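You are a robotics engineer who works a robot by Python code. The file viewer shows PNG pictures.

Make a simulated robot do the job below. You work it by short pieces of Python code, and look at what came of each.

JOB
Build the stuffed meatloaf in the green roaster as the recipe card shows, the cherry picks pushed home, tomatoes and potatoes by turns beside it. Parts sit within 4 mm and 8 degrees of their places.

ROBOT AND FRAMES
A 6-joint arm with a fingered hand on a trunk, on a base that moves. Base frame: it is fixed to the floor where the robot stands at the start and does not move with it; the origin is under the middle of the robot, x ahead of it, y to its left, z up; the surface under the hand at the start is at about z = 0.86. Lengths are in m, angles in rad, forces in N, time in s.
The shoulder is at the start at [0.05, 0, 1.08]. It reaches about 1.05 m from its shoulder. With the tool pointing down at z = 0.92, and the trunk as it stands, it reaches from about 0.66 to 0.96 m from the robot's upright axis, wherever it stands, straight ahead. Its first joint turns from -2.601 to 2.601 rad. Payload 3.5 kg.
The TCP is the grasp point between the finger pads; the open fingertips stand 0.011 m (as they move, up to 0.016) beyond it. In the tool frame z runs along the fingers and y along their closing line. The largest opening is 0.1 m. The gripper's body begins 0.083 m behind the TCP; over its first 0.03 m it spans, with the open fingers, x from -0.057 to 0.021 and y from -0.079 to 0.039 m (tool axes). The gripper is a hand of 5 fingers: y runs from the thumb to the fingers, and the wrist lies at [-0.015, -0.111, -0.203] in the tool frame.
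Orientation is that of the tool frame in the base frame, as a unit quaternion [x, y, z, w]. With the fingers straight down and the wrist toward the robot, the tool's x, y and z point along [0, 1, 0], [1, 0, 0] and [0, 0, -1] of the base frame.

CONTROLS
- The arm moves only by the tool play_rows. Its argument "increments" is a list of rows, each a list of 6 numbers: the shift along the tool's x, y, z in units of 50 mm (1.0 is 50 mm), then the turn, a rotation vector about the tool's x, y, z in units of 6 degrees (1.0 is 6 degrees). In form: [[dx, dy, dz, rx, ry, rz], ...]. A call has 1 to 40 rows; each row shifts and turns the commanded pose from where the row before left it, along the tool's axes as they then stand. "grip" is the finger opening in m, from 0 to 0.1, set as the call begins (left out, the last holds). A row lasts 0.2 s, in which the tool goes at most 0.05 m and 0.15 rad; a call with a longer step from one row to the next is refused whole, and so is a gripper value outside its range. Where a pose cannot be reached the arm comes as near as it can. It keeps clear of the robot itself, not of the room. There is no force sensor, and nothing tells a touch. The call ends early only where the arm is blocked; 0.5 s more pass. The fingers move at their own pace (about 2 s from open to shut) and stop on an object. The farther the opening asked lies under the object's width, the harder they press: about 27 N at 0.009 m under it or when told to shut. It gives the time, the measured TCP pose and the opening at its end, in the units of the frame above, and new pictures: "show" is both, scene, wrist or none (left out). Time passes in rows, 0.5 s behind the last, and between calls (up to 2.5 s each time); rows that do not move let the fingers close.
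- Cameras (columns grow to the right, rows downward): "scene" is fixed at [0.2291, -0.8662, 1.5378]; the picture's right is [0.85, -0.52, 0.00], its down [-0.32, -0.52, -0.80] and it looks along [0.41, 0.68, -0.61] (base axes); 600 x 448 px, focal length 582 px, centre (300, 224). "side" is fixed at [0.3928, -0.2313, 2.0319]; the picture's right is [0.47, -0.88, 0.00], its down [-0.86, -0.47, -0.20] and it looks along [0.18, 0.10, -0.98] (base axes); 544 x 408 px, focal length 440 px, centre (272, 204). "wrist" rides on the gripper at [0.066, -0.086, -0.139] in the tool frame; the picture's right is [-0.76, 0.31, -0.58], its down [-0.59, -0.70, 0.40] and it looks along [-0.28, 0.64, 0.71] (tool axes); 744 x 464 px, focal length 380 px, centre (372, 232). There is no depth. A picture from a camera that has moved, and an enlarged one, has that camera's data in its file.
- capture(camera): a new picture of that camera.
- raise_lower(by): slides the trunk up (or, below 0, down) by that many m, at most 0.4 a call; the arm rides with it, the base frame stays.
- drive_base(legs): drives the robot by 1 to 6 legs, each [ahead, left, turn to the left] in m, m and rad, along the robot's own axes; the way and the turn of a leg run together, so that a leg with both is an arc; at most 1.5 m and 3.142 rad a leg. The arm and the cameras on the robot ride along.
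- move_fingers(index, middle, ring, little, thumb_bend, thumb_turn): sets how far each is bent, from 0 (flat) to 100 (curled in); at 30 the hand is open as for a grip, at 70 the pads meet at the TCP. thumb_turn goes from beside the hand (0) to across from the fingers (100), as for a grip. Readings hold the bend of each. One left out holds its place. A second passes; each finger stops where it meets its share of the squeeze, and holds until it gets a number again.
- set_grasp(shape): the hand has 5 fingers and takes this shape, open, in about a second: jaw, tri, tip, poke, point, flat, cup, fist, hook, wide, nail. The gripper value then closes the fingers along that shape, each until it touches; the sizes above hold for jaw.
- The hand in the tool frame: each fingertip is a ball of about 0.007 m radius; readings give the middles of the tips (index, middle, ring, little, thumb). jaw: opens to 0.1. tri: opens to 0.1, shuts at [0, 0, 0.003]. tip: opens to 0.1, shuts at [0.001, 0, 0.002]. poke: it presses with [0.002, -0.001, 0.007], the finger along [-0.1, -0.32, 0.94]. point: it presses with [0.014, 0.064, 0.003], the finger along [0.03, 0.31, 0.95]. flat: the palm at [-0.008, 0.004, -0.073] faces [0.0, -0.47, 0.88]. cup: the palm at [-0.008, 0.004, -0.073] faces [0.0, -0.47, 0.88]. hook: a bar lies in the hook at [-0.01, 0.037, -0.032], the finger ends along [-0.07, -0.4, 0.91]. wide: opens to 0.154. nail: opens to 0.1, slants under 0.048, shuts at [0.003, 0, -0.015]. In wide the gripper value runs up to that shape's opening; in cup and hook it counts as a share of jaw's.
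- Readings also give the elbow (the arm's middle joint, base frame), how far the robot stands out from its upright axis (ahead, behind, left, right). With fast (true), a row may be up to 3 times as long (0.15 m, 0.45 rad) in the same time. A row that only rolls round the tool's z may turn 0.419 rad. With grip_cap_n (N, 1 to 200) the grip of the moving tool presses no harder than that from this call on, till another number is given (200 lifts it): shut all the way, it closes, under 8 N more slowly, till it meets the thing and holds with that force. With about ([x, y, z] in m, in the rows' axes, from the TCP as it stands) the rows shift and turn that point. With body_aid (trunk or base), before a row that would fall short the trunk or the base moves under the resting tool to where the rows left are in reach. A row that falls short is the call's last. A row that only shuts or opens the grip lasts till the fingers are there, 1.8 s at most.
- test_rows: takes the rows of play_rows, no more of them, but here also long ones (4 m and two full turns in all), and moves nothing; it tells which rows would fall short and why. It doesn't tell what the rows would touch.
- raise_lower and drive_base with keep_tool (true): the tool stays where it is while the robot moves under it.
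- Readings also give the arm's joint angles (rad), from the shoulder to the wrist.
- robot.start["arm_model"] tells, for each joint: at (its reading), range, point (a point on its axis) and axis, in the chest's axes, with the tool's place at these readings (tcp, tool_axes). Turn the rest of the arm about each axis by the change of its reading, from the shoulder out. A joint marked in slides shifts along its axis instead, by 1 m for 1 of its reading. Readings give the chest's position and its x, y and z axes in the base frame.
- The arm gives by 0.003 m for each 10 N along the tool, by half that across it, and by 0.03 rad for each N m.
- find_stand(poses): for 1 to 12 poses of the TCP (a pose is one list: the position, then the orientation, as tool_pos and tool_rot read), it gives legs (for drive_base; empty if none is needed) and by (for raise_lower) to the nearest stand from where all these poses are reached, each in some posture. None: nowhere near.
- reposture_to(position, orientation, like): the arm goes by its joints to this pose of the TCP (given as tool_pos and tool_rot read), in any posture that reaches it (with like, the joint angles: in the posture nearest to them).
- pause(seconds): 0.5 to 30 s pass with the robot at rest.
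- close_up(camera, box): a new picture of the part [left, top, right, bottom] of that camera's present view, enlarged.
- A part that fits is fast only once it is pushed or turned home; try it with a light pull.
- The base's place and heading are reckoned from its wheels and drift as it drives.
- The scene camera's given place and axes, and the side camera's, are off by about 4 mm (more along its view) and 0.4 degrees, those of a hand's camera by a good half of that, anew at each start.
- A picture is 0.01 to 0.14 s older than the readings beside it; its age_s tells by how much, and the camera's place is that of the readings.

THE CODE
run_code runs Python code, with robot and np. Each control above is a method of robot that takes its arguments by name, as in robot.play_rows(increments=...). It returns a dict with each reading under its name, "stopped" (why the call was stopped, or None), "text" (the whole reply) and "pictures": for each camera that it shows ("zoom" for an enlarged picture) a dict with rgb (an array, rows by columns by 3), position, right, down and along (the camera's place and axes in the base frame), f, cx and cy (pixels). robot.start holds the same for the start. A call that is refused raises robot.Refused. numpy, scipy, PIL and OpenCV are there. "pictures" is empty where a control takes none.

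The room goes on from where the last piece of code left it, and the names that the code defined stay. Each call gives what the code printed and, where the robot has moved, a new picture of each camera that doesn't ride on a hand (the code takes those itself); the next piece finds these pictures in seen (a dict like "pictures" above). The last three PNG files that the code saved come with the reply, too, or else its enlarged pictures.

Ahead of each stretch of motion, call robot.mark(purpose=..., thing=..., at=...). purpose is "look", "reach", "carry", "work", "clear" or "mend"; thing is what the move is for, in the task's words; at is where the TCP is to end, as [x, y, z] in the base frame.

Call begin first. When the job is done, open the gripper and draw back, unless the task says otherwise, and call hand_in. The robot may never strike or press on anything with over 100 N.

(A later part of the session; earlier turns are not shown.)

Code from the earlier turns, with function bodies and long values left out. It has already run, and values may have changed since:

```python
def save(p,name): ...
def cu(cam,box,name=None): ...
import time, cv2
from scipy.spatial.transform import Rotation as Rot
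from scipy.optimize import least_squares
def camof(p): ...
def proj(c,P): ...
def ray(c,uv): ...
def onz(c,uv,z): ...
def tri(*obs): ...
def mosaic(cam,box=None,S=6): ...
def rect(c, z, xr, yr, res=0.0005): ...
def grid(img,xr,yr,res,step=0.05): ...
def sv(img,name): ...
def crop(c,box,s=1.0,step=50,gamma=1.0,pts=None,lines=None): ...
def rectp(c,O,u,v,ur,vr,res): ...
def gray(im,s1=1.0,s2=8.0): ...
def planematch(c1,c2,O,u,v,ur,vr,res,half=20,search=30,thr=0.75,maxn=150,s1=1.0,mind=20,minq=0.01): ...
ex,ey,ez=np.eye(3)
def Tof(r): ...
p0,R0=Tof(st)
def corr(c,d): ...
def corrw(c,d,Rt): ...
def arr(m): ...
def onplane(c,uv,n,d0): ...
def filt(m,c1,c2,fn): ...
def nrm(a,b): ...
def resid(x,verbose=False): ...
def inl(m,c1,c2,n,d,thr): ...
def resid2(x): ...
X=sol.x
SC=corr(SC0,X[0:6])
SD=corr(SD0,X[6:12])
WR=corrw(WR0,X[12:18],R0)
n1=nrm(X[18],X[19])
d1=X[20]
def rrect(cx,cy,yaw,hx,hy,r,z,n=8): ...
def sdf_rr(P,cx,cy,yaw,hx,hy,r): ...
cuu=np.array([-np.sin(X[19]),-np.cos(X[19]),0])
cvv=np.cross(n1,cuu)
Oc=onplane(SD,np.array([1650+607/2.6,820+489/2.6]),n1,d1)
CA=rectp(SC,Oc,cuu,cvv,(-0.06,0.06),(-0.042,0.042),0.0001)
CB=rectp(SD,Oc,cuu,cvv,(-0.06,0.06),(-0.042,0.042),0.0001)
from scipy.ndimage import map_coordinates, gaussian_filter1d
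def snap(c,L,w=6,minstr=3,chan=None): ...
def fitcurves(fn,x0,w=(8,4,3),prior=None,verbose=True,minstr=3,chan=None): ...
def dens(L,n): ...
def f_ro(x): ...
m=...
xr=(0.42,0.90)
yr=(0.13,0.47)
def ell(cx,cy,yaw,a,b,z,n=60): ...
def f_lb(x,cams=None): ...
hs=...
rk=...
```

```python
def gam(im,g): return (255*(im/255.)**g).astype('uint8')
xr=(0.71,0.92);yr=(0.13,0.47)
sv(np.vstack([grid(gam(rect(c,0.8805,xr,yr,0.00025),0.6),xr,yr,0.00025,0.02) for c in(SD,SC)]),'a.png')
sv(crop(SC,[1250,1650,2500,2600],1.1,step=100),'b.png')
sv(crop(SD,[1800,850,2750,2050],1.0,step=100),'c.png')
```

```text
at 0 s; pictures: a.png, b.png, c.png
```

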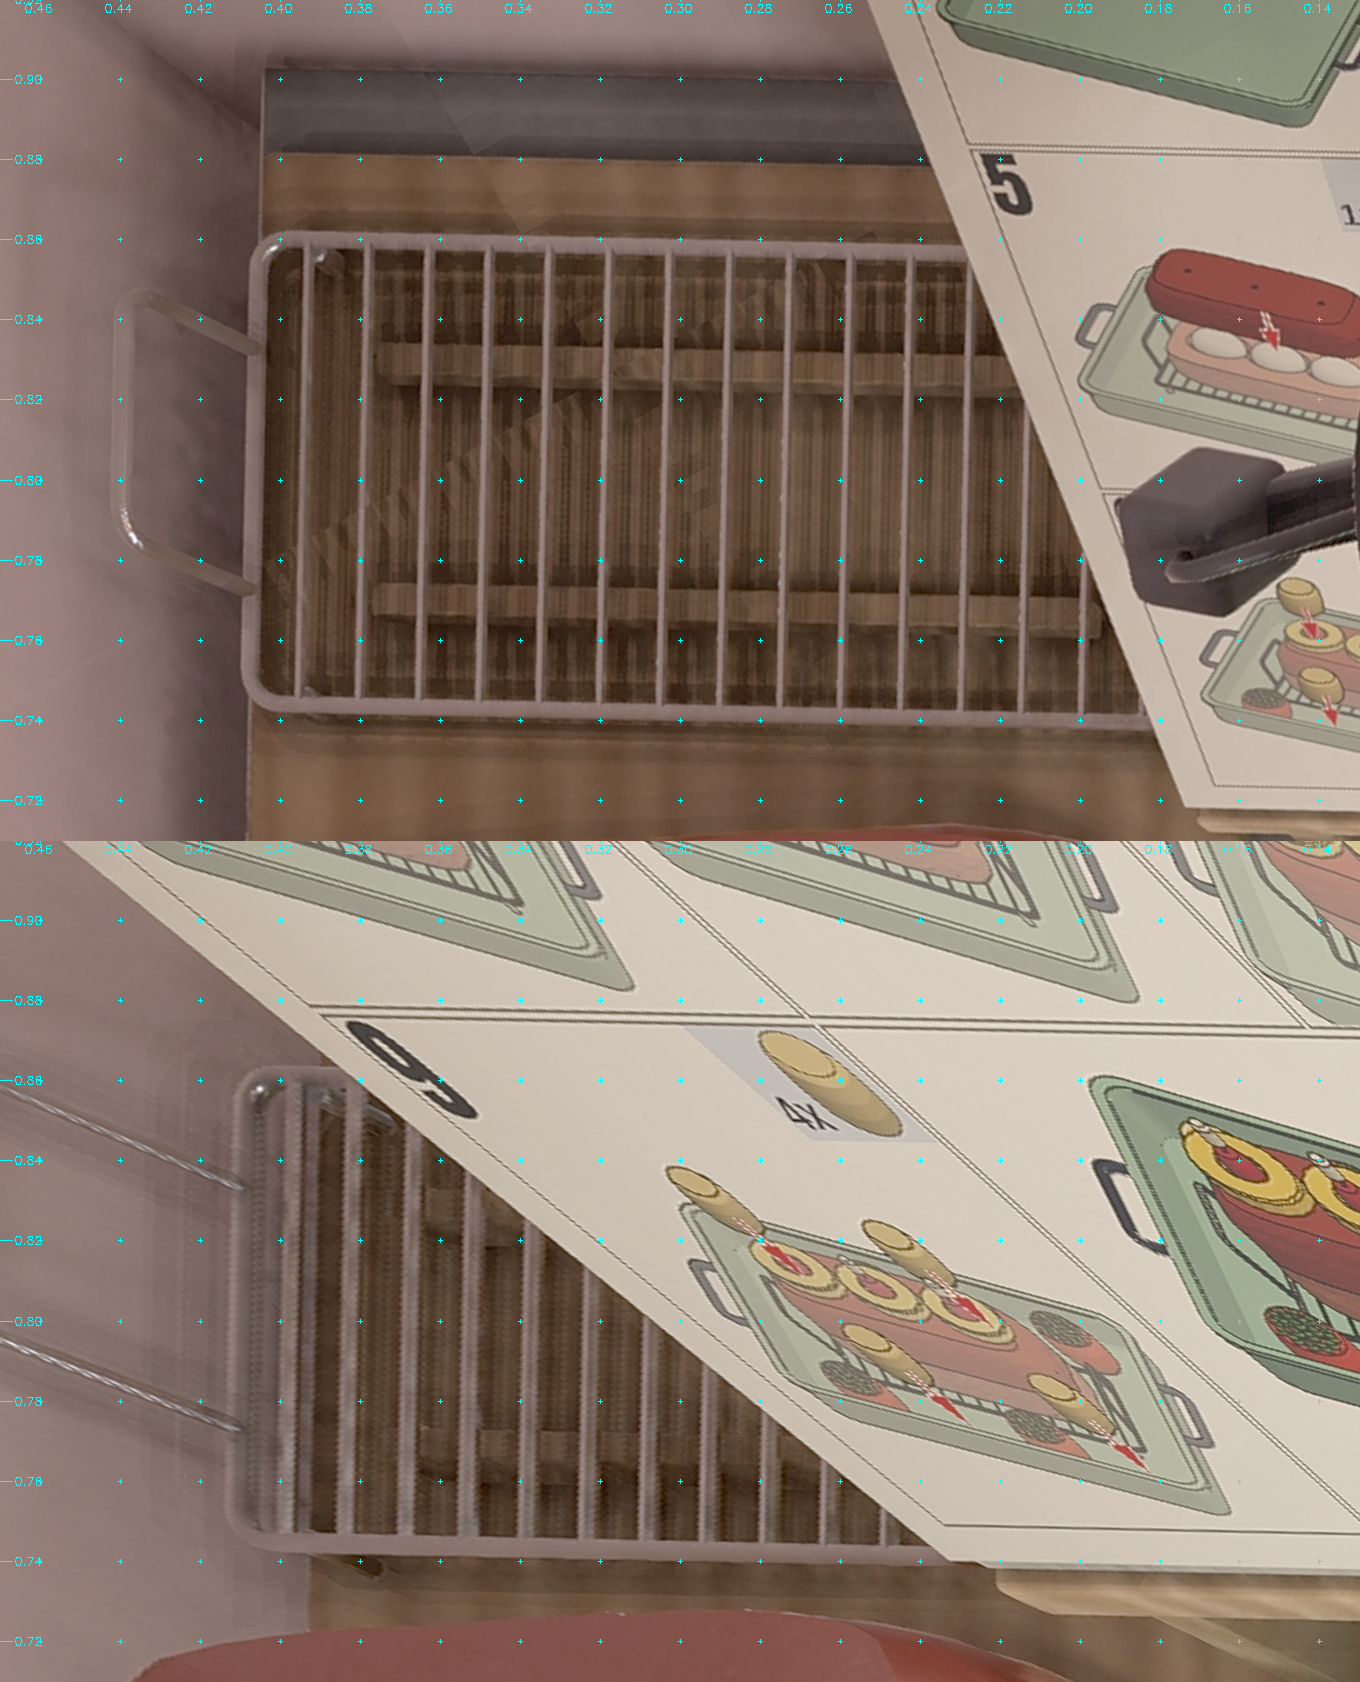

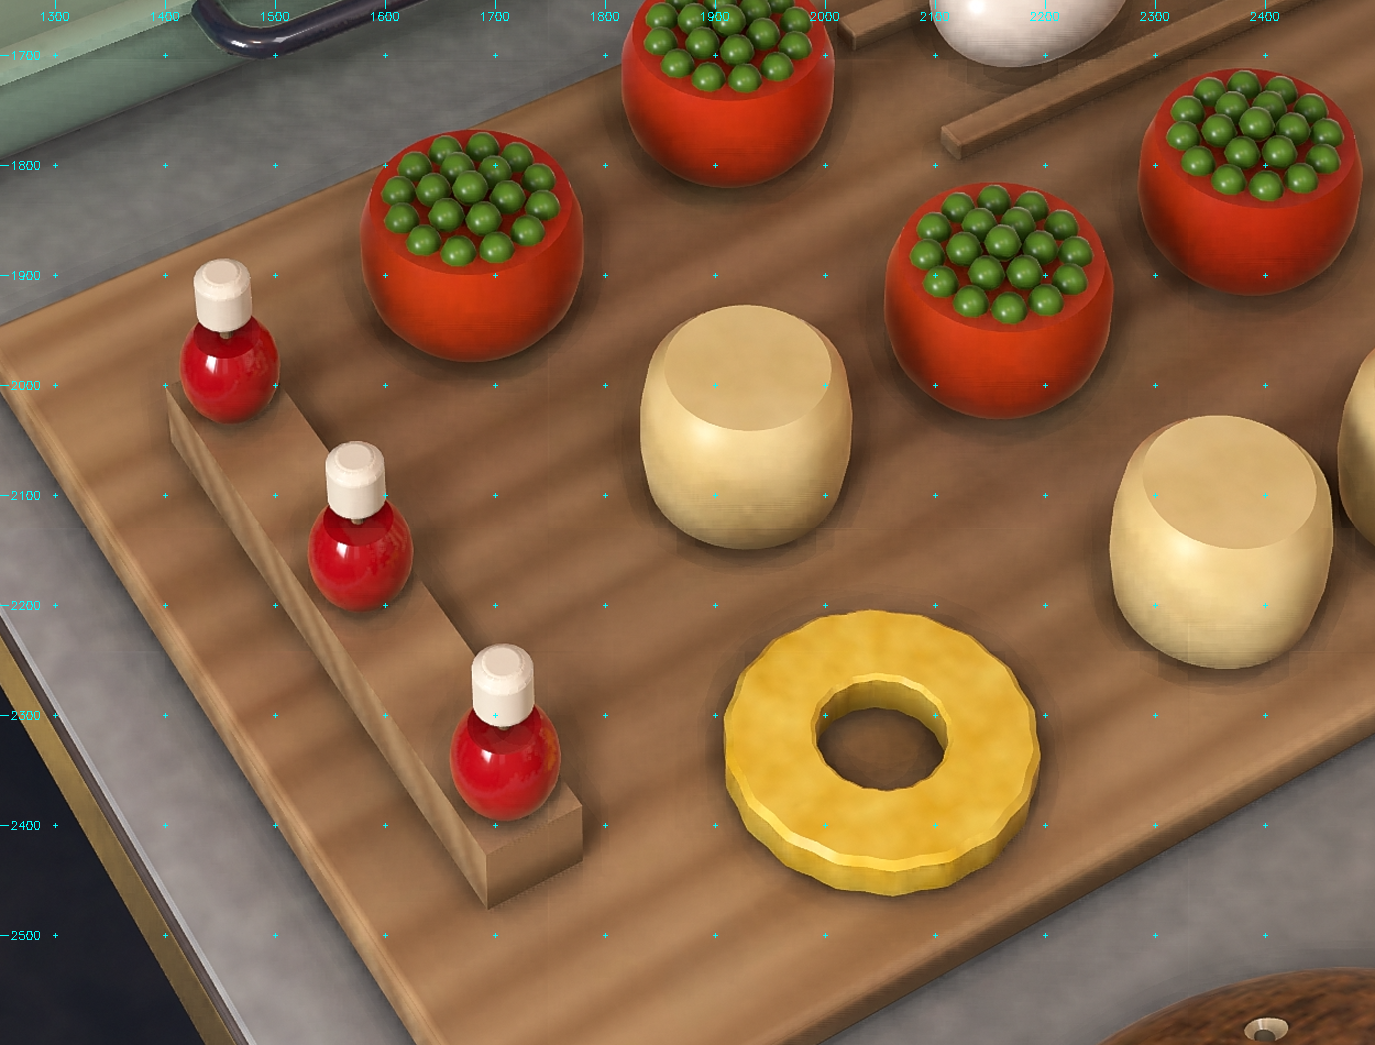

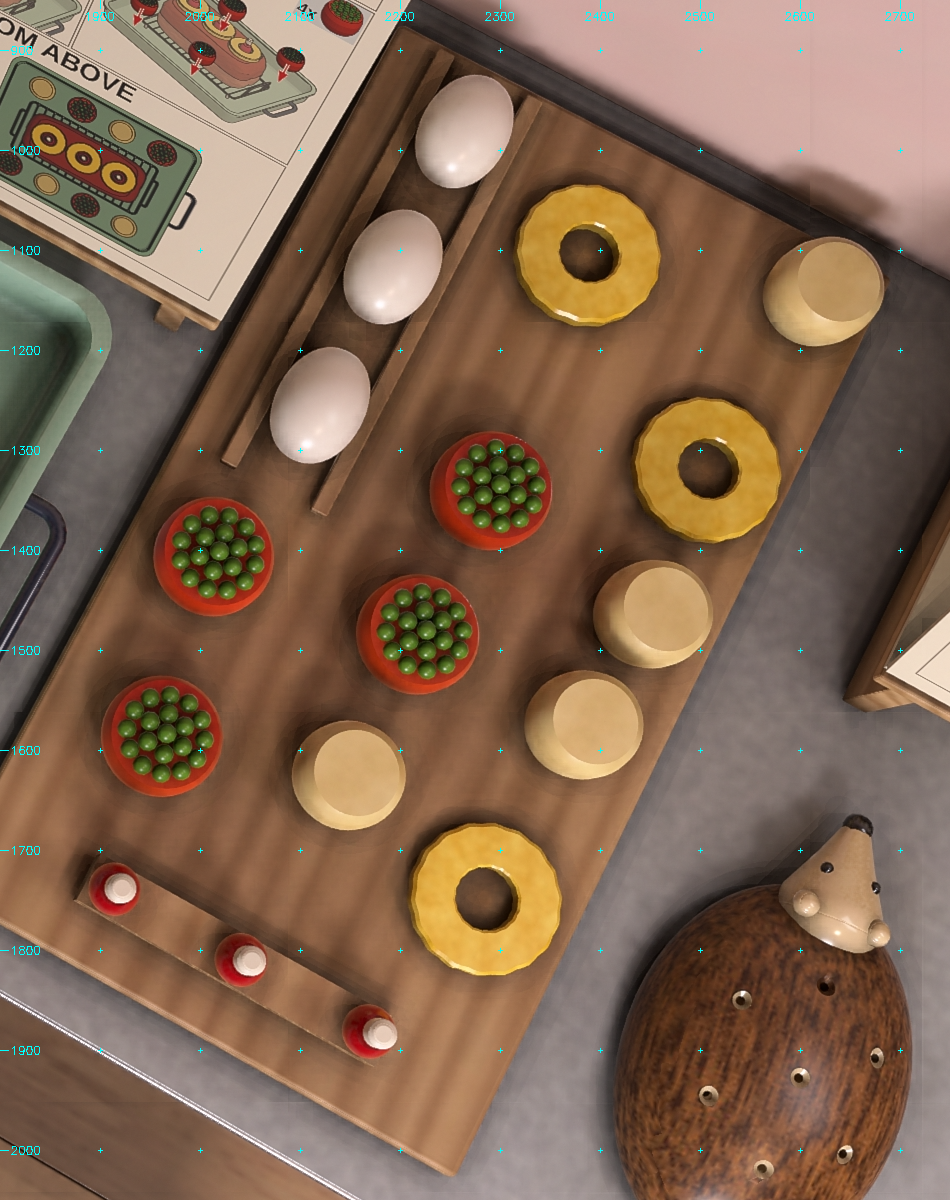

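```python
from scipy.spatial import ConvexHull
def sil(c,V,n=80):
    """silhouette polyline (3D points) of convex point cloud V"""
    uv=proj(c,V); h=ConvexHull(uv).vertices; L=V[np.r_[h,h[0]]]; U=uv[np.r_[h,h[0]]]
    # resample by image angle about the centroid of the cloud
    ctr=proj(c,V.mean(0)); a=np.unwrap(np.arctan2(U[:,1]-ctr[1],U[:,0]-ctr[0]))
    if a[-1]<a[0]: a=a[::-1];L=L[::-1]
    t=np.linspace(0,2*np.pi,n,endpoint=False); t=(t-a[0])%(2*np.pi)+a[0]
    return np.stack([np.interp(t,a,L[:,k]) for k in range(3)],1)
def rev(r,h,n=72):
    t=np.linspace(0,2*np.pi,n,endpoint=False)
    return np.stack([np.outer(r,np.cos(t)).ravel(),np.outer(r,np.sin(t)).ravel(),np.repeat(h,n)],1)
def eggV(x):
    t=np.linspace(0,np.pi,50); h=-np.cos(t); r=np.sin(t)*(1-x[7]*h)
    V=rev(r*x[6],h*x[5])[:,[2,0,1]]
    return V@Rot.from_euler('yz',[x[4],x[3]]).as_matrix().T+x[:3]
ALL=lambda L:np.ones(len(L),bool)
def f_sil(Vf,cams):
    def f(x):
        V=Vf(x); o=[]
        for c in cams:
            L=sil(c,V); o.append((c,L,ALL(L)))
        return o
    return f
EG=[]
for uv in[(2120,1254),(2193,1116),(2264,981)]:
    P=onz(SD,np.array(uv,float),0.889)
    EG.append(fitcurves(f_sil(eggV,(SC,SD)),[*P,-0.02,0,0.027,0.02,0],w=(10,5,3,3)))
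RG=[]
def f_ring(x,cams=None):
    o=[]
    for c in (cams or (SC,SD)):
        L=sil(c,np.r_[rev([x[3]]*2,[x[2]-0.0012,x[2]-x[5]])+[x[0],x[1],0]]); o.append((c,L,ALL(L)))
    L=ell(x[0],x[1],0,x[4],x[4],x[2]-0.001); o.append(((cams or (SC,SD))[1],L,ALL(L)))
    return o
for uv in[(2286,1749),(2508,1319),(2389,1104)]:
    P=onz(SD,np.array(uv,float),0.881)
    RG.append(fitcurves(f_ring,[*P,0.031,0.013,0.011],w=(8,4,3)))
def f_top(x,cams=None):
    L=ell(x[0],x[1],0,x[3],x[3],x[2]); return [(c,L,ALL(L)) for c in (cams or (SC,SD))]
PT=[]
for uv in[(2155,1620),(2395,1570),(2467,1458),(2640,1128)]:
    P=onz(SD,np.array(uv,float),0.911)
    PT.append(fitcurves(f_top,[*P,0.0175],w=(6,4,3),minstr=1))
for a,b in[((470,187),(167,734)),((1002,242),(427,630)),((1255,123),(501,486))]:
    print('pea',tri((SC,(1250+a[0]/1.1,1650+a[1]/1.1)),(SD,(1800+b[0],850+b[1]))))
for a,b in[((222,274),(121,887)),((355,457),(251,960)),((502,660),(381,1033))]:
    print('cap',tri((SC,(1250+a[0]/1.1,1650+a[1]/1.1)),(SD,(1800+b[0],850+b[1]))))
for a,b in[((230,367),(114,889)),((360,552),(241,960)),((505,760),(369,1031))]:
    print('cherry',tri((SC,(1250+a[0]/1.1,1650+a[1]/1.1)),(SD,(1800+b[0],850+b[1]))))
m=planematch(SC,SD,np.array([0,0,0.87]),-ey,ex,(-0.42,-0.15),(0.52,0.64),0.0004,half=30,search=20,thr=0.5,mind=30,s1=2,minq=0.00001)
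print([tri((SC,a),(SD,b))[0].round(4) for a,b,*_ in m])
```

```text
fit [ 0.6928 -0.3187  0.8907 -0.0081  0.0018  0.0276  0.0199  0.0027] n 160 med 0.25
fit [ 0.7648 -0.3194  0.8907 -0.0081  0.0025  0.0277  0.0199  0.0039] n 160 med 0.25
fit [ 0.8369 -0.32    0.8907 -0.0084  0.0004  0.0277  0.0199  0.002 ] n 160 med 0.25
fit [ 0.536  -0.4782  0.882   0.032   0.0135  0.0091] n 208 med 0.49
fit [ 0.752  -0.4837  0.8821  0.032   0.0135  0.0093] n 204 med 0.49
fit [ 0.8161 -0.3952  0.8822  0.032   0.0135  0.0095] n 211 med 0.28
fit [ 0.5534 -0.4012  0.9093  0.018 ] n 117 med 0.05
fit [ 0.6212 -0.4808  0.9093  0.018 ] n 117 med 0.02
fit [ 0.6789 -0.4869  0.9093  0.018 ] n 117 med 0.02
fit [ 0.8475 -0.4933  0.9091  0.0188] n 85 med 0.59
pea (array([ 0.52954393, -0.32336584,  0.90995863]), [np.float64(7.392887773845972e-05), np.float64(7.392887773828723e-05)])
pea (array([ 0.62170105, -0.40078812,  0.90981676]), [np.float64(0.0001181809007870102), np.float64(0.00011818090078680184)])
pea (array([ 0.69299091, -0.4016546 ,  0.91049487]), [np.float64(1.9643534690810015e-05), np.float64(1.9643534690927925e-05)])
cap (array([ 0.46256057, -0.33367305,  0.9281443 ]), [np.float64(0.0001096216062249966), np.float64(0.00010962160622480153)])
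cap (array([ 0.46192278, -0.39378861,  0.92867864]), [np.float64(0.00017782578852469131), np.float64(0.000177825788524697)])
cap (array([ 0.46137069, -0.45334487,  0.9286472 ]), [np.float64(0.0002905425181823545), np.float64(0.00029054251818249455)])
cherry (array([ 0.46229878, -0.33408239,  0.89954129]), [np.float64(8.830655266461983e-05), np.float64(8.83065526645937e-05)])
cherry (array([ 0.46165136, -0.39426137,  0.89986269]), [np.float64(1.1458078282035953e-06), np.float64(1.1458078281143108e-06)])
cherry (array([ 0.46125529, -0.45436935,  0.89901961]), [np.float64(0.00012160537260397454), np.float64(0.00012160537260409658)])
[array([0.5909, 0.3573, 0.8711]), array([0.6024, 0.2059, 0.8712])]
at 0 s; pictures: none, as the robot has not moved
```

```python
ZB=0.8712
def barV(x):
    # x: cx,cy,z0,H,rb,rm,rt
    s=np.linspace(0,1,25); rb,rm,rt=x[4:7]
    r=rb*(1-s)*(1-2*s)+4*rm*s*(1-s)+rt*s*(2*s-1)
    return rev(r,x[2]+s*x[3])+[x[0],x[1],0]
TM=[]
for uv in[(1962,1586),(2014,1406),(2218,1484),(2291,1340)]:
    P=onz(SD,np.array(uv,float),0.892)
    TM.append(fitcurves(f_sil(barV,(SC,SD)),[P[0],P[1],ZB,0.036,0.016,0.025,0.022],w=(10,5,3,3),prior=lambda x:np.array([(x[2]-ZB)/0.0001])))
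PB=[]
for p in PT:
    PB.append(fitcurves(f_sil(barV,(SC,SD)),[p[0],p[1],ZB,0.038,0.018,0.023,0.018],w=(6,4,3),prior=lambda x:np.array([(x[2]-ZB)/0.0001,(x[3]-0.038)/0.0001])))
def lines_for(c):
    o=[sil(c,eggV(e)) for e in EG]+[sil(c,barV(b)) for b in TM+PB]
    return [np.r_[l,l[:1]] for l in o]+[ell(r[0],r[1],0,r[3],r[3],r[2]) for r in RG]
sv(crop(SC,[1300,1350,3200,2550],0.75,step=0,lines=lines_for(SC)),'a.png')
sv(crop(SC,[1600,2200,1820,2500],3.5,step=20),'b.png')
Op=onplane(SC,np.array([1300+772*0.0+658/0.8,550/0.8]),n1,d1)
sv(np.hstack([rectp(c,Op,cuu,cvv,(-0.015,0.015),(-0.015,0.015),0.00005) for c in (SC,SD)]),'c.png')
```

```text
fit [ 0.5298 -0.3231  0.8712  0.0343  0.0184  0.0257  0.0227] n 157 med 0.27
fit [ 0.6099 -0.3077  0.8763  0.029   0.0224  0.0259  0.0229] n 161 med 0.25
fit [ 0.6219 -0.4007  0.8712  0.0344  0.0184  0.0258  0.0227] n 159 med 0.28
fit [ 0.694  -0.4013  0.8764  0.0288  0.0225  0.0259  0.0229] n 157 med 0.26
fit [ 0.5534 -0.4013  0.8712  0.038   0.0183  0.0234  0.0181] n 145 med 0.47
fit [ 0.6211 -0.4808  0.8712  0.038   0.0185  0.0234  0.0181] n 144 med 0.67
fit [ 0.6788 -0.4869  0.8745  0.038   0.021   0.0228  0.0155] n 148 med 0.49
fit [ 0.8465 -0.4932  0.8745  0.0317  0.0213  0.0232  0.0212] n 132 med 0.23
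at 0 s; pictures: a.png, b.png, c.png
```

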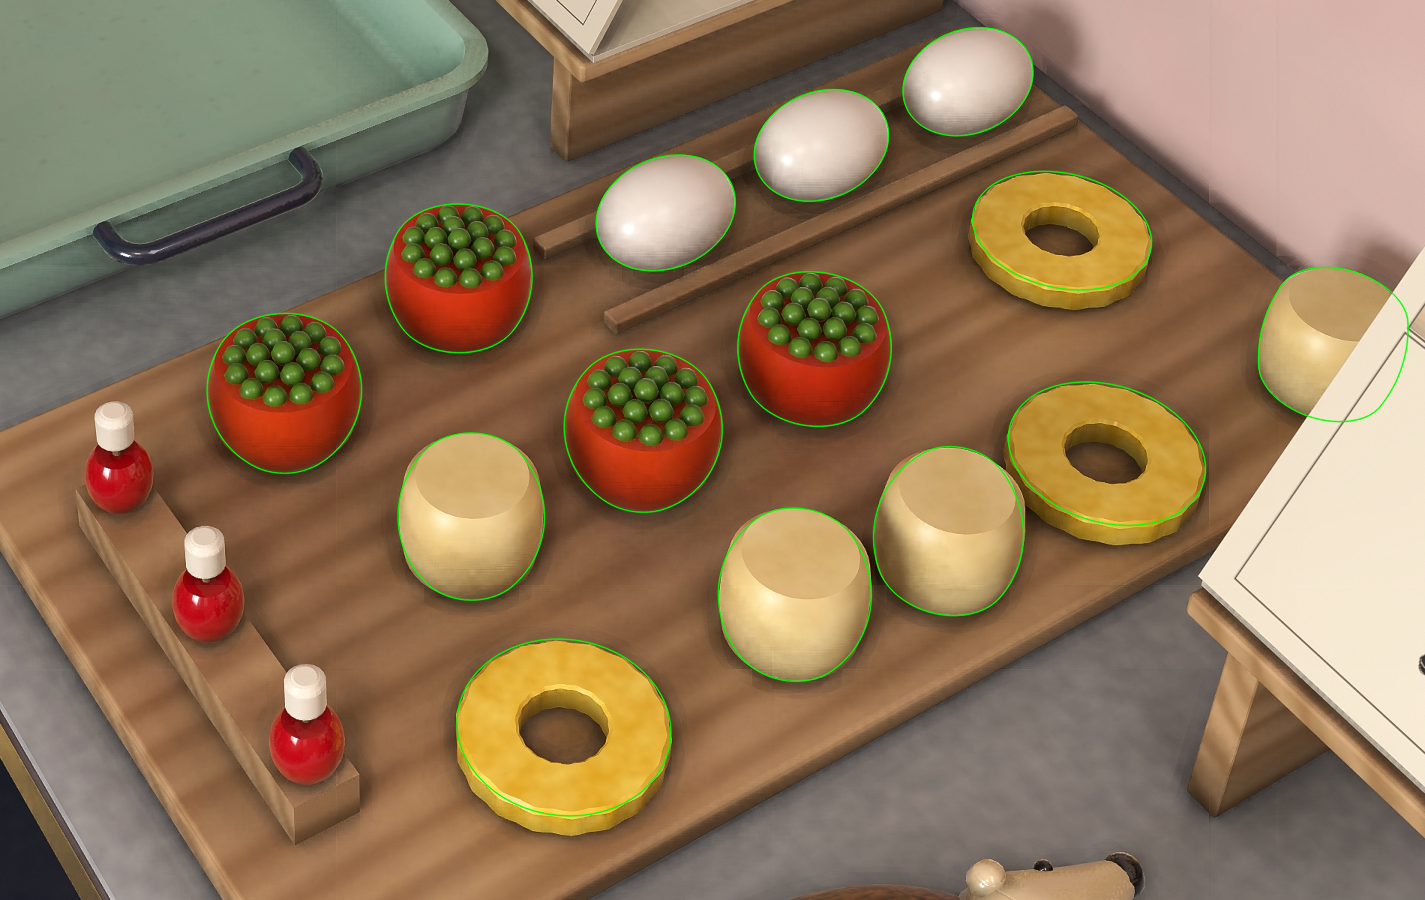

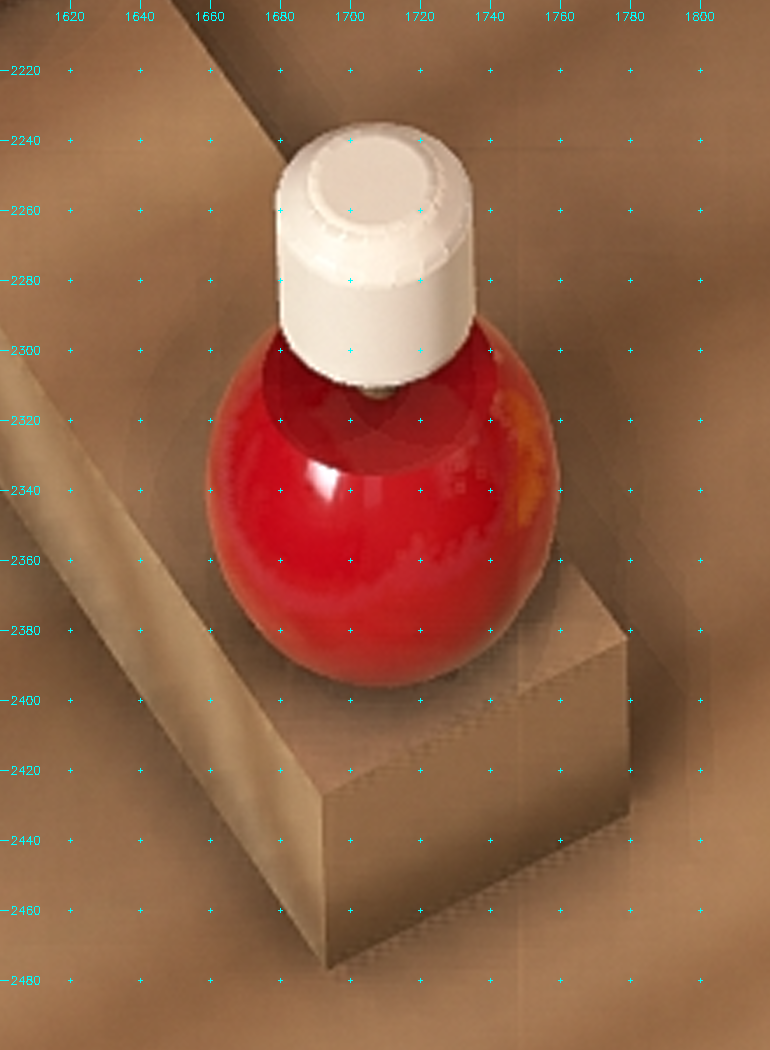

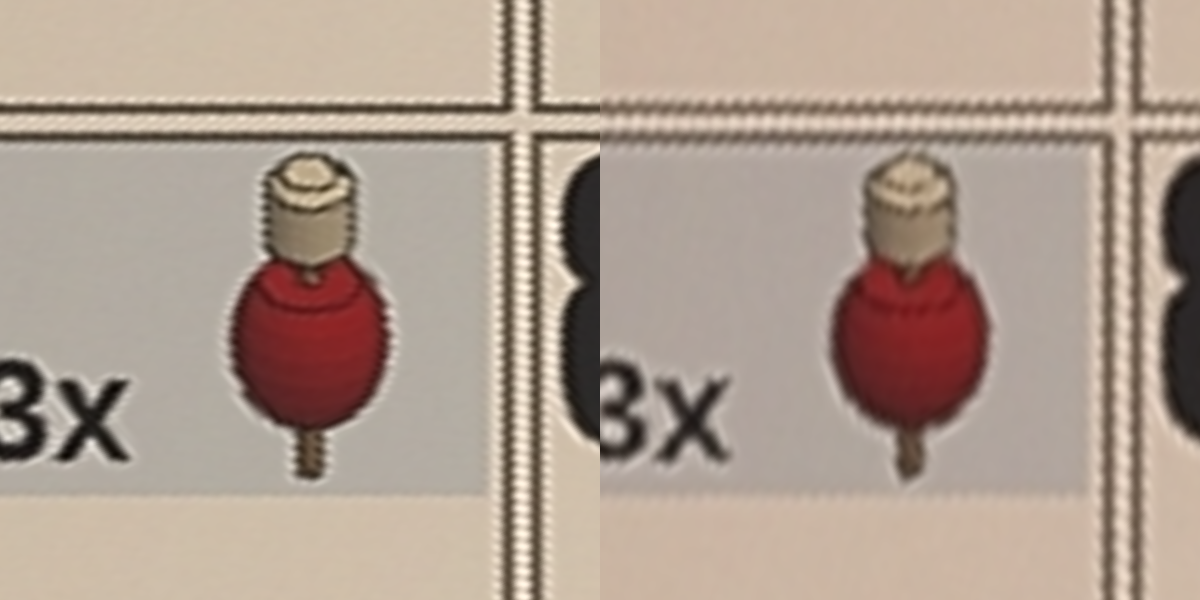

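```python
xr=(0.62,0.96);yr=(-0.64,-0.22)
sv(np.hstack([grid(gam(rect(c,0.8594,xr,yr,0.0005),0.7),xr,yr,0.0005,0.02) for c in(SD,SC)]),'a.png')
sv(crop(SC,[1950,1050,2800,1800],1.5,step=50,gamma=0.8),'b.png')
n2c=nrm(X[21],X[22]); d2c=X[23]
print('card2 BL',onplane(SD,np.array([2300+290/.75,900+466/.75]),n2c,d2c),'TL',onplane(SD,np.array([2300+672/.75,900+112/.75]),n2c,d2c))
print('stand2 corner',tri((SC,(2400+367/.75,1100+781/.75)),(SD,(2300+285/.75,900+470/.75))))
print('stand1 corner',tri((SC,(1300+622/.8,1149/.8)),(SD,(1650+947/2.6,820+934/2.6))))
print('rail end',tri((SC,(1250+961/1.1,1650+143/1.1)),(SD,(1800+326,850+514))))
print('block corner',tri((SC,(1600+627/3.5,2200+637/3.5)),(SD,(1800+389,850+1040))), onz(SC,np.array([1600+328/3.5,2200+968/3.5]),ZB),onz(SC,np.array([1600+630/3.5,2200+815/3.5]),ZB))
# finger joints: scene + wrist
for nm,a,b in[('ffPIP',(1500+757/1.8,420/1.8),(700+594/1.1,350+268/1.1)),('ffDIP',(1500+792/1.8,545/1.8),(700+535/1.1,350+310/1.1)),('thIP',(1500+228/1.8,662/1.8),(700+295/1.1,350+1070/1.1)),('thMCP',(1500+286/1.8,432/1.8),(700+555/1.1,350+945/1.1)),('mfDIP',(1500+880/1.8,578/1.8),(700+622/1.1,350+365/1.1))]:
    P,res=tri((SC,a),(WR,b)); print(nm,((P-p0)@R0).round(4),np.round(res,4))
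```

```text
card2 BL [ 0.68980662 -0.56966812  0.94510311] TL [ 0.83910678 -0.57341005  1.20377999]
stand2 corner (array([ 0.68824742, -0.57011519,  0.93882015]), [np.float64(5.7368724803533364e-05), np.float64(5.7368724803492e-05)])
stand1 corner (array([ 0.69381683, -0.26174186,  0.92004415]), [np.float64(0.0008187608203424794), np.float64(0.000818760820342437)])
rail end (array([ 0.65371083, -0.34400272,  0.87648721]), [np.float64(2.5724044850474134e-05), np.float64(2.5724044850698482e-05)])
block corner (array([ 0.46659951, -0.46629732,  0.89270723]), [np.float64(0.004388990980698782), np.float64(0.004388990980698854)]) [ 0.45028032 -0.46506336  0.8712    ] [ 0.47214958 -0.46549959  0.8712    ]
ffPIP [ 0.0107  0.045  -0.0334] [0.0011 0.0011]
ffDIP [ 0.0079  0.051  -0.0132] [0.0002 0.0002]
thIP [ 0.0033 -0.0581 -0.0179] [0.0011 0.0011]
thMCP [ 0.0018 -0.0477 -0.0521] [0.0013 0.0013]
mfDIP [-0.0107  0.0554 -0.0124] [0.0006 0.0006]
at 0 s; pictures: a.png, b.png
```

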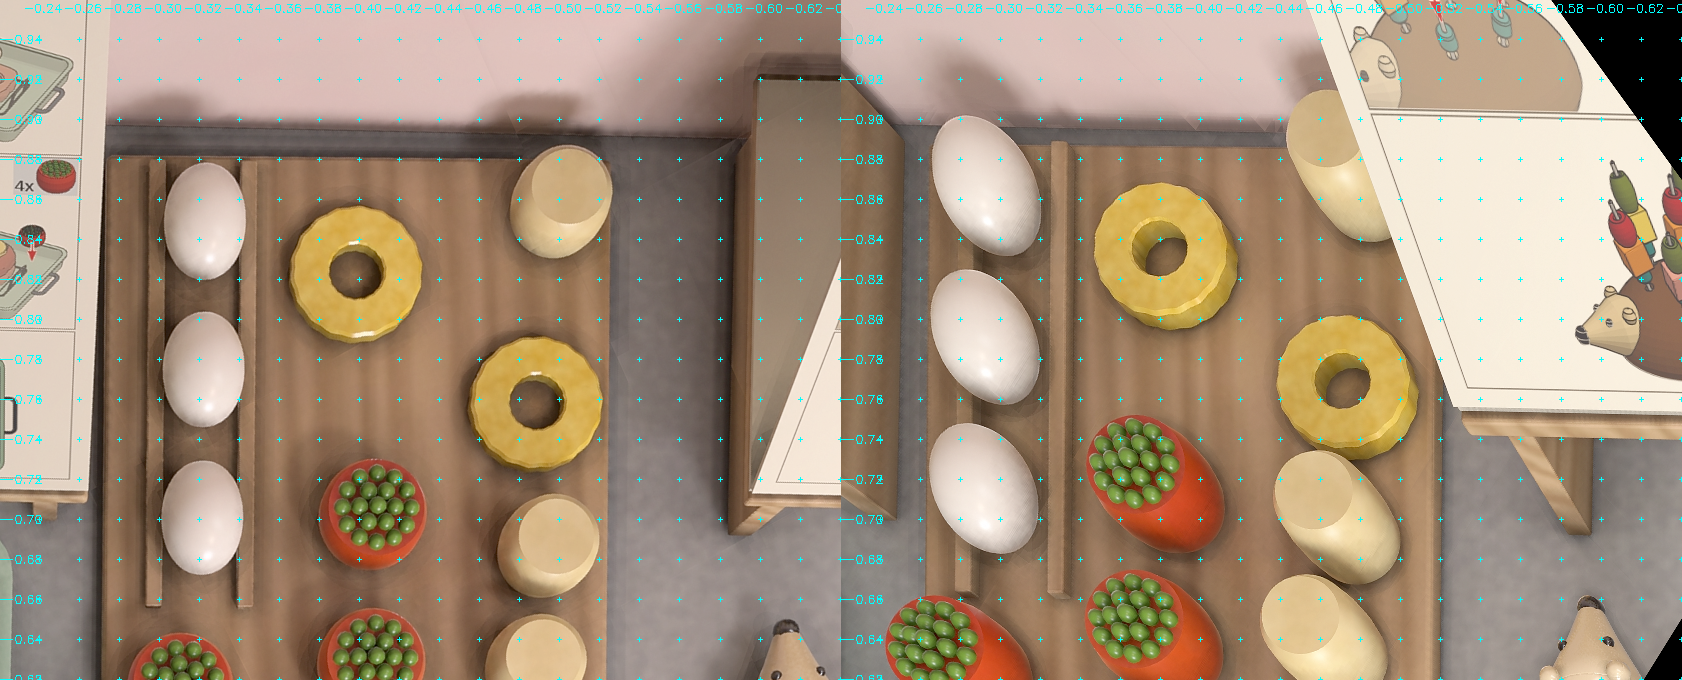

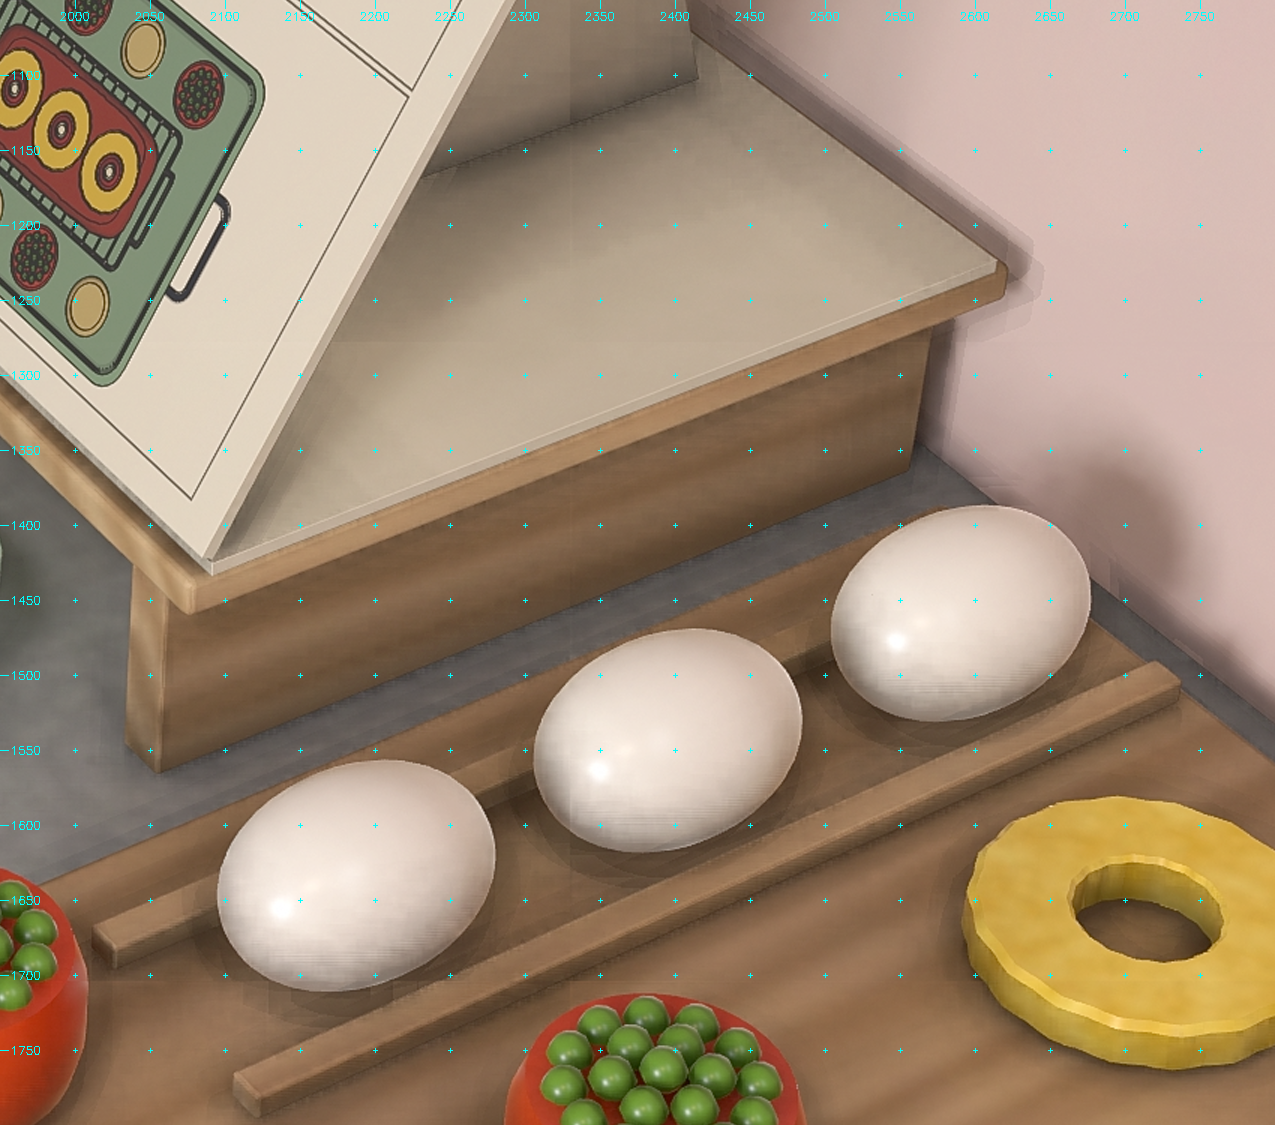

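```python
AM=robot.start['arm_model']
q0=np.array(AM['at']); AX=np.array(AM['axis']); PTS=np.array(AM['point']); QR=np.array(AM['range'])
TCP0=np.array(AM['tcp']); RT0=np.array(AM['tool_axes']).T
def fk(q):
    R=np.eye(3); t=np.zeros(3)
    for i in range(7):
        if i==2: continue
        a=AX[i]/np.linalg.norm(AX[i]); d=q[i]-q0[i]
        if i==3: t=t+R@(a*d)
        else:
            Ri=Rot.from_rotvec(a*d).as_matrix(); t=t+R@(PTS[i]-Ri@PTS[i]); R=R@Ri
    return R@TCP0+t,R@RT0
IDX=[0,1,3,4,5,6]
def ik(p,R,chest,qi=None):
    q=np.array(q0 if qi is None else qi,float)
    def r(x):
        q[IDX]=x; pp,RR=fk(q); return np.r_[pp+chest-p,0.2*Rot.from_matrix(RR@R.T).as_rotvec()]
    s=least_squares(r,q[IDX].copy(),method='lm'); q[IDX]=s.x
    return q.copy()
RA=np.array([[0,1,0],[1,0,0],[0,0,-1.]])
def ori(yaw=0,tilt=0,roll=0):
    """deg. yaw about world z; tilt about tool y; roll about tool x"""
    return Rot.from_euler('z',yaw,degrees=True).as_matrix()@RA@Rot.from_euler('y',tilt,degrees=True).as_matrix()@Rot.from_euler('x',roll,degrees=True).as_matrix()
WRIST=np.array([-0.015,-0.111,-0.203])
# ---- scene model
def Rz(a): return Rot.from_euler('z',a).as_matrix()
def box(c,h,R=np.eye(3),rr=0):
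    c=np.array(c,float);h=np.array(h,float)
    def f(P):
        q=np.abs((P-c)@R)-h+rr
        return np.linalg.norm(np.maximum(q,0),axis=-1)+np.minimum(q.max(-1),0)-rr
    return f
def cyl(cx,cy,z0,z1,r,rr=0.0):
    def f(P):
        q=np.stack([np.hypot(P[...,0]-cx,P[...,1]-cy)-r+rr,np.abs(P[...,2]-(z0+z1)/2)-(z1-z0)/2+rr],-1)
        return np.linalg.norm(np.maximum(q,0),axis=-1)+np.minimum(q.max(-1),0)-rr
    return f
def caps(a,b,r):
    a=np.array(a,float);b=np.array(b,float)
    def f(P):
        t=np.clip(((P-a)@(b-a))/((b-a)@(b-a)),0,1); return np.linalg.norm(P-a-t[...,None]*(b-a),axis=-1)-r
    return f
def uni(*fs): return lambda P:np.min([f(P) for f in fs],0)
YR=-0.0217; RR_=Rz(YR); RC=np.array([0.5564,-0.0489,0.8631])
def ro(u,v,z=0): return RC+RR_@np.array([u,v,z])
def roaster(P):
    d=sdf_rr(P.reshape(-1,3),RC[0],RC[1],YR,0.135,0.175,0.0256).reshape(P.shape[:-1]); z=P[...,2]
    Q=np.stack([d,z],-1)
    def seg(a,b,r):
        a=np.array(a);b=np.array(b); t=np.clip(((Q-a)@(b-a))/((b-a)@(b-a)),0,1); return np.linalg.norm(Q-a-t[...,None]*(b-a),axis=-1)-r
    return np.min([seg((-0.0115,0.863),(-0.006,0.897),0.002),seg((-0.006,0.897),(-0.002,0.897),0.002),seg((-0.2,0.861),(-0.012,0.861),0.0021)],0)
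def cardm(BL,BR,TL,zp):
    BL,BR,TL=map(np.array,(BL,BR,TL)); u=BR-BL; W=np.linalg.norm(u); u/=W; v=TL-BL; v-=u*(v@u); H=np.linalg.norm(v); v/=H; n=np.cross(u,v)
    c=(BL+BR)/2
    return uni(box(c+v*H/2-n*0.003,[W/2,H/2,0.003],np.array([u,v,n]).T),box([c[0]+0.095,c[1]-0.002,zp-0.008],[0.1,W/2+0.002,0.008],RR_),box([c[0]+0.095,c[1]-0.002,0.885],[0.1,W/2-0.012,0.03],RR_))
def rackm(c,yaw):
    R=Rz(yaw); c=np.array(c)  # c: centre at foot level
    return uni(box(c+[0,0,0.0113],[0.06,0.12,0.002],R),*[box(c+R@[0,s*0.124,0.031],[0.032,0.006,0.021],R) for s in(1,-1)])
def loafm_(c,yaw,h): return box(np.array(c)+[0,0,h/2],[0.0485,0.1085,h/2],Rz(yaw),0.006)
def eggm(c,yaw): d=Rz(yaw)@[0.008,0,0]; return caps(np.array(c)-d,np.array(c)+d,0.02)
def pickm(c): return uni(cyl(c[0],c[1],c[2]-0.013,c[2],0.006),cyl(c[0],c[1],c[2]-0.04,c[2]-0.018,0.011,0.006))
TOM=[t[:2].copy() for t in TM]; POT=[b[:2].copy() for b in PB]; RNG=[r[:2].copy() for r in RG]; EGG=[e[:3].copy() for e in EG]
PICK=[np.array([0.4624,-0.3339,0.9286]),np.array([0.4618,-0.3940,0.9286]),np.array([0.4613,-0.4538,0.9286])]
RACK0=np.array([0.7992,0.2876,ZB]); LB0=np.array([0.5038,0.2937,ZB]); LT0=np.array([0.6586,0.2817,ZB])
OB={'counter':box([0.655,-0.4,0.84],[0.25,0.82,0.0194],RR_),
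 'wall':lambda P:(0.903+0.0217*P[...,1])-P[...,0],'wallL':lambda P:0.455-0.0217*(P[...,0]-0.2)-P[...,1],
 'boardL':box([0.657,0.28,0.865],[0.222,0.125,0.0062],RR_),'boardR':box([0.652,-0.392,0.865],[0.225,0.125,0.0062],RR_),
 'roaster':roaster,'rhandles':uni(*[caps(ro(-0.035,s*0.194,0.032),ro(0.035,s*0.194,0.032),0.006) for s in(1,-1)]),
 'card':cardm([0.7056,0.158,0.9246],[0.6967,-0.2621,0.9252],[0.8553,0.1543,1.184],0.924),
 'card2':cardm([0.6898,-0.5697,0.945],[0.6807,-0.9897,0.945],[0.839,-0.573,1.204],0.944),
 'hedgehog':box([0.54,-0.615,0.895],[0.1,0.06,0.04],RR_,0.03),
 'rails':uni(*[box([0.763,-0.3194+s*0.0225,0.874],[0.11,0.0035,0.0028],Rz(-0.008)) for s in(1,-1)]),
 'block':box([0.4618,-0.394,0.88],[0.011,0.0715,0.009],Rz(-0.01)),
 'rack':rackm(RACK0,YR),'loafB':loafm_(LB0,-0.0215,0.036),'loafT':loafm_(LT0,0.05,0.042)}
for i in range(3):
    OB['egg%d'%i]=eggm(EGG[i],-0.008); OB['ring%d'%i]=cyl(*RNG[i],ZB,ZB+0.011,0.032); OB['pick%d'%i]=pickm(PICK[i])
for i in range(4):
    OB['tom%d'%i]=cyl(*TOM[i],ZB,ZB+0.041,0.0258,0.006); OB['pot%d'%i]=cyl(*POT[i],ZB,ZB+0.038,0.0234,0.005)
# ---- hand model
MCP=np.array([[0.014,0.028,-0.083],[-0.008,0.031,-0.080],[-0.029,0.028,-0.083],[-0.048,0.021,-0.088]])
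JO=np.array([[0.006,0.056,0],[-0.011,0.057,0.004],[-0.028,0.058,0],[-0.043,0.054,-0.021],[0,-0.058,0.003]])
JS=np.array([[0.006,0.007,0.002],[-0.011,0.007,0.004],[-0.027,0.008,0],[-0.043,0.009,-0.012],[0,-0.008,0.003]])
def jawtips(w):
    s=w/0.1; T=JS+(JO-JS)*s; T[:,2]+=0.004*4*s*(1-s); return T
def handsph(T):
    S=[]
    def add(a,b,r0,r1,nm,n=4):
        for t in np.linspace(0,1,n): S.append((np.array(a)*(1-t)+np.array(b)*t,r0*(1-t)+r1*t,nm))
    for i,nm in enumerate(['ff','mf','rf','lf']):
        d=T[i]-MCP[i]; L=np.linalg.norm(d); d/=L; out=np.cross(d,[1,0,0]); out/=np.linalg.norm(out)
        a=(0.045**2-0.044**2+L*L)/(2*L); b=np.sqrt(max(0.045**2-a*a,0.002**2)) if i<3 or L<0.06 else 0.006
        PIP=MCP[i]+d*a+out*b
        add(MCP[i],PIP,0.0105,0.0105,nm,5); add(PIP,T[i],0.009,0.007,nm,6)
    tb=np.array([0.008,-0.036,-0.088]); d=T[4]-tb; L=np.linalg.norm(d); d/=L; out=-np.cross(d,[1,0,0]); out/=np.linalg.norm(out)
    IP=T[4]-d*0.021+out*0.005; TM_=T[4]-d*0.055+out*0.003
    add(tb,TM_,0.015,0.013,'th'); add(TM_,IP,0.011,0.011,'th'); add(IP,T[4],0.0095,0.0075,'th')
    for x in(0.012,-0.008,-0.028,-0.046): add([x,0.024,-0.088],[x*0.7-0.005,-0.05,-0.127],0.013,0.017,'palm',6)
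    add([-0.015,-0.07,-0.148],WRIST,0.04,0.045,'cuff',3); S.append((WRIST,0.06,'wrist'))
    add([0.07,-0.092,-0.146],[0.02,-0.1,-0.18],0.026,0.012,'cam',3)
    return np.array([s[0] for s in S]),np.array([s[1] for s in S]),[s[2] for s in S]
CHEST=np.array([-0.0008,0.0014,1.0798])
def clear(poses,T,skip=(),held=None,chest=None,show=6,heldskip=()):
    C,r,nm=handsph(T); chest=CHEST if chest is None else chest; sh=chest+[0.0505,0,0]
    best={}
    for k,(p,R) in enumerate(poses):
        P=p+C@R.T; w=p+R@WRIST; rr=r; nn=list(nm)
        A=np.array([w+(sh-w)*t for t in np.linspace(0.12,0.9,8)]); P=np.r_[P,A]; rr=np.r_[rr,[0.06,0.07]+[0.08]*6]; nn+=['arm']*8
        for o,f in OB.items():
            if o in skip: continue
            d=f(P)-rr; i=d.argmin()
            if o not in best or d[i]<best[o][0]: best[o]=(d[i],nn[i],k)
            if held is not None and o not in heldskip:
                d=f(p+held@R.T).min()
                if 'H:'+o not in best or d<best['H:'+o][0]: best['H:'+o]=(d,'held',k)
    L=sorted(best.items(),key=lambda kv:kv[1][0])[:show]
    return '; '.join('%s %.1f (%s@%d)'%(o,v[0]*1000,v[1],v[2]) for o,v in L)
def reach(poses,chest=None,qi=None):
    chest=CHEST if chest is None else chest; Q=[]; q=qi
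    for p,R in poses: q=ik(p,R,chest,q); Q.append(q)
    Q=np.array(Q); return 'qmin %s qmax %s dq %s'%(Q.min(0)[IDX].round(2),Q.max(0)[IDX].round(2),np.abs(np.diff(Q,axis=0)).max(0)[IDX].round(2) if len(Q)>1 else '')
# ---- paths
def path(start,wps,vmax=0.042,wmax=0.135,acc=0.014):
    """wps: (p,R,blend,v) ; v = speed per row on the way to it"""
    K=[(np.array(start[0],float),start[1],0,vmax)]+[(np.array(w[0],float),w[1],w[2] if len(w)>2 else 0.0,w[3] if len(w)>3 else vmax) for w in wps]
    rv=np.array([Rot.from_matrix(k[1]@K[0][1].T).as_rotvec() for k in K]); SCL=vmax/wmax
    Y=np.c_[np.array([k[0] for k in K]),rv*SCL]
    def dist(d): return np.maximum(np.linalg.norm(d[...,:3],axis=-1),np.linalg.norm(d[...,3:],axis=-1))
    pts=[Y[0]];vl=[K[1][3]]; cur=Y[0]
    def line(a,b,v):
        n=max(2,int(dist(b-a)/0.0005))
        for t in np.linspace(0,1,n+1)[1:]: pts.append(a+(b-a)*t); vl.append(v)
    for i in range(1,len(K)):
        if i==len(K)-1 or K[i][2]<=0:
            line(cur,Y[i],K[i][3]); cur=Y[i]
            if i<len(K)-1: vl[-1]=0.003
            continue
        bl=K[i][2] if np.ndim(K[i][2]) else K[i][2]
        l0=dist(Y[i]-Y[i-1]); l1=dist(Y[i+1]-Y[i])
        b0=min(bl,dist(Y[i]-cur)); b1=min(bl,l1*(0.5 if i+1<len(K)-1 and K[i+1][2]>0 else 0.8))
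        a=Y[i]+(Y[i-1]-Y[i])*b0/l0; b=Y[i]+(Y[i+1]-Y[i])*b1/l1
        if dist(a-cur)>1e-6: line(cur,a,K[i][3])
        n=max(6,int((b0+b1)/0.0005)); turn=np.linalg.norm((Y[i+1]-Y[i])/l1-(Y[i]-Y[i-1])/l0)
        vc=np.sqrt(acc*1.2*(b0+b1)/max(turn,1e-3))
        for t in np.linspace(0,1,n+1)[1:]:
            pts.append((1-t)**2*a+2*t*(1-t)*Y[i]+t*t*b); vl.append(min(vc,K[i][3]*(1-t)+K[i+1][3]*t))
        cur=b
    pts=np.array(pts); v=np.array(vl); ds=dist(np.diff(pts,axis=0)); v[0]=v[-1]=0.001
    for i in range(1,len(v)): v[i]=min(v[i],np.sqrt(v[i-1]**2+2*acc*ds[i-1]))
    for i in range(len(v)-2,-1,-1): v[i]=min(v[i],np.sqrt(v[i+1]**2+2*acc*ds[i]))
    t=np.r_[0,np.cumsum(ds/((v[1:]+v[:-1])/2))]; n=max(1,int(np.ceil(t[-1]-0.15)))
    ts=np.linspace(0,t[-1],n+1)[1:]
    Z=np.stack([np.interp(ts,t,pts[:,k]) for k in range(6)],1)
    return [(z[:3],Rot.from_rotvec(z[3:]/SCL).as_matrix()@K[0][1]) for z in Z]
def torows(start,poses):
    p,R=start; rows=[]
    for q,S in poses:
        rows.append([float(v) for v in np.r_[R.T@(q-p)/0.05,Rot.from_matrix(R.T@S).as_rotvec()/np.radians(6)]]); p,R=q,S
    return rows
CMD=(p0.copy(),R0.copy()); LOG=[]; LAST=robot.start
def rep(r):
    global LAST
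    LAST=r; p,R=Tof(r); LOG.append((r['t'],CMD,p,R,r['joint angles'],r['chest position']))
    print('t',r['t'],'stopped',r['stopped'],'| read',p.round(4),'read-cmd mm',((p-CMD[0])*1000).round(1),'deg',np.degrees(Rot.from_matrix(R@CMD[1].T).as_rotvec()).round(2),'| w',r['grip_width'],r['shape'],'bend',r['bend'])
    print('  q',r['joint angles'],'chest',r['chest position'],'base',r['robot x, y, heading'])
    print('  tips',r['fingertips'])
def play(poses,**kw):
    global CMD
    rows=torows(CMD,poses); r=robot.play_rows(increments=rows,**kw); CMD=poses[-1]; rep(r)
    if r['stopped']: print(r['text'])
    return r
YD=np.degrees(YR)
P1=path(CMD,[([0.715,0.15,1.135],ori(YD/2),0.08),([0.785,0.288,1.05],ori(YD),0.06),([0.7992,0.2876,0.93],ori(YD),0,0.03)])
print(len(P1)); print(clear(P1,JO)); print(reach(P1))
print(robot.test_rows(increments=torows(CMD,P1))['text'])
```

```text
15
card 12.8 (lf@7); loafT 31.5 (th@14); rack 34.5 (mf@14); wall 45.0 (rf@14); boardL 47.8 (mf@14); wallL 58.3 (cam@11)
qmin [-0.41  1.65  0.14 -0.29 -1.36 -0.08] qmax [ 0.09  2.    0.22  0.06 -1.06  0.49] dq [0.07 0.05 0.02 0.05 0.04 0.07]
every row is in reach
fingertips at the last pose, as now bent (base frame): [[0.855, 0.292, 0.931], [0.856, 0.275, 0.927], [0.856, 0.258, 0.931], [0.852, 0.243, 0.952], [0.741, 0.288, 0.928]]
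at 0 s; pictures: scene, side
```

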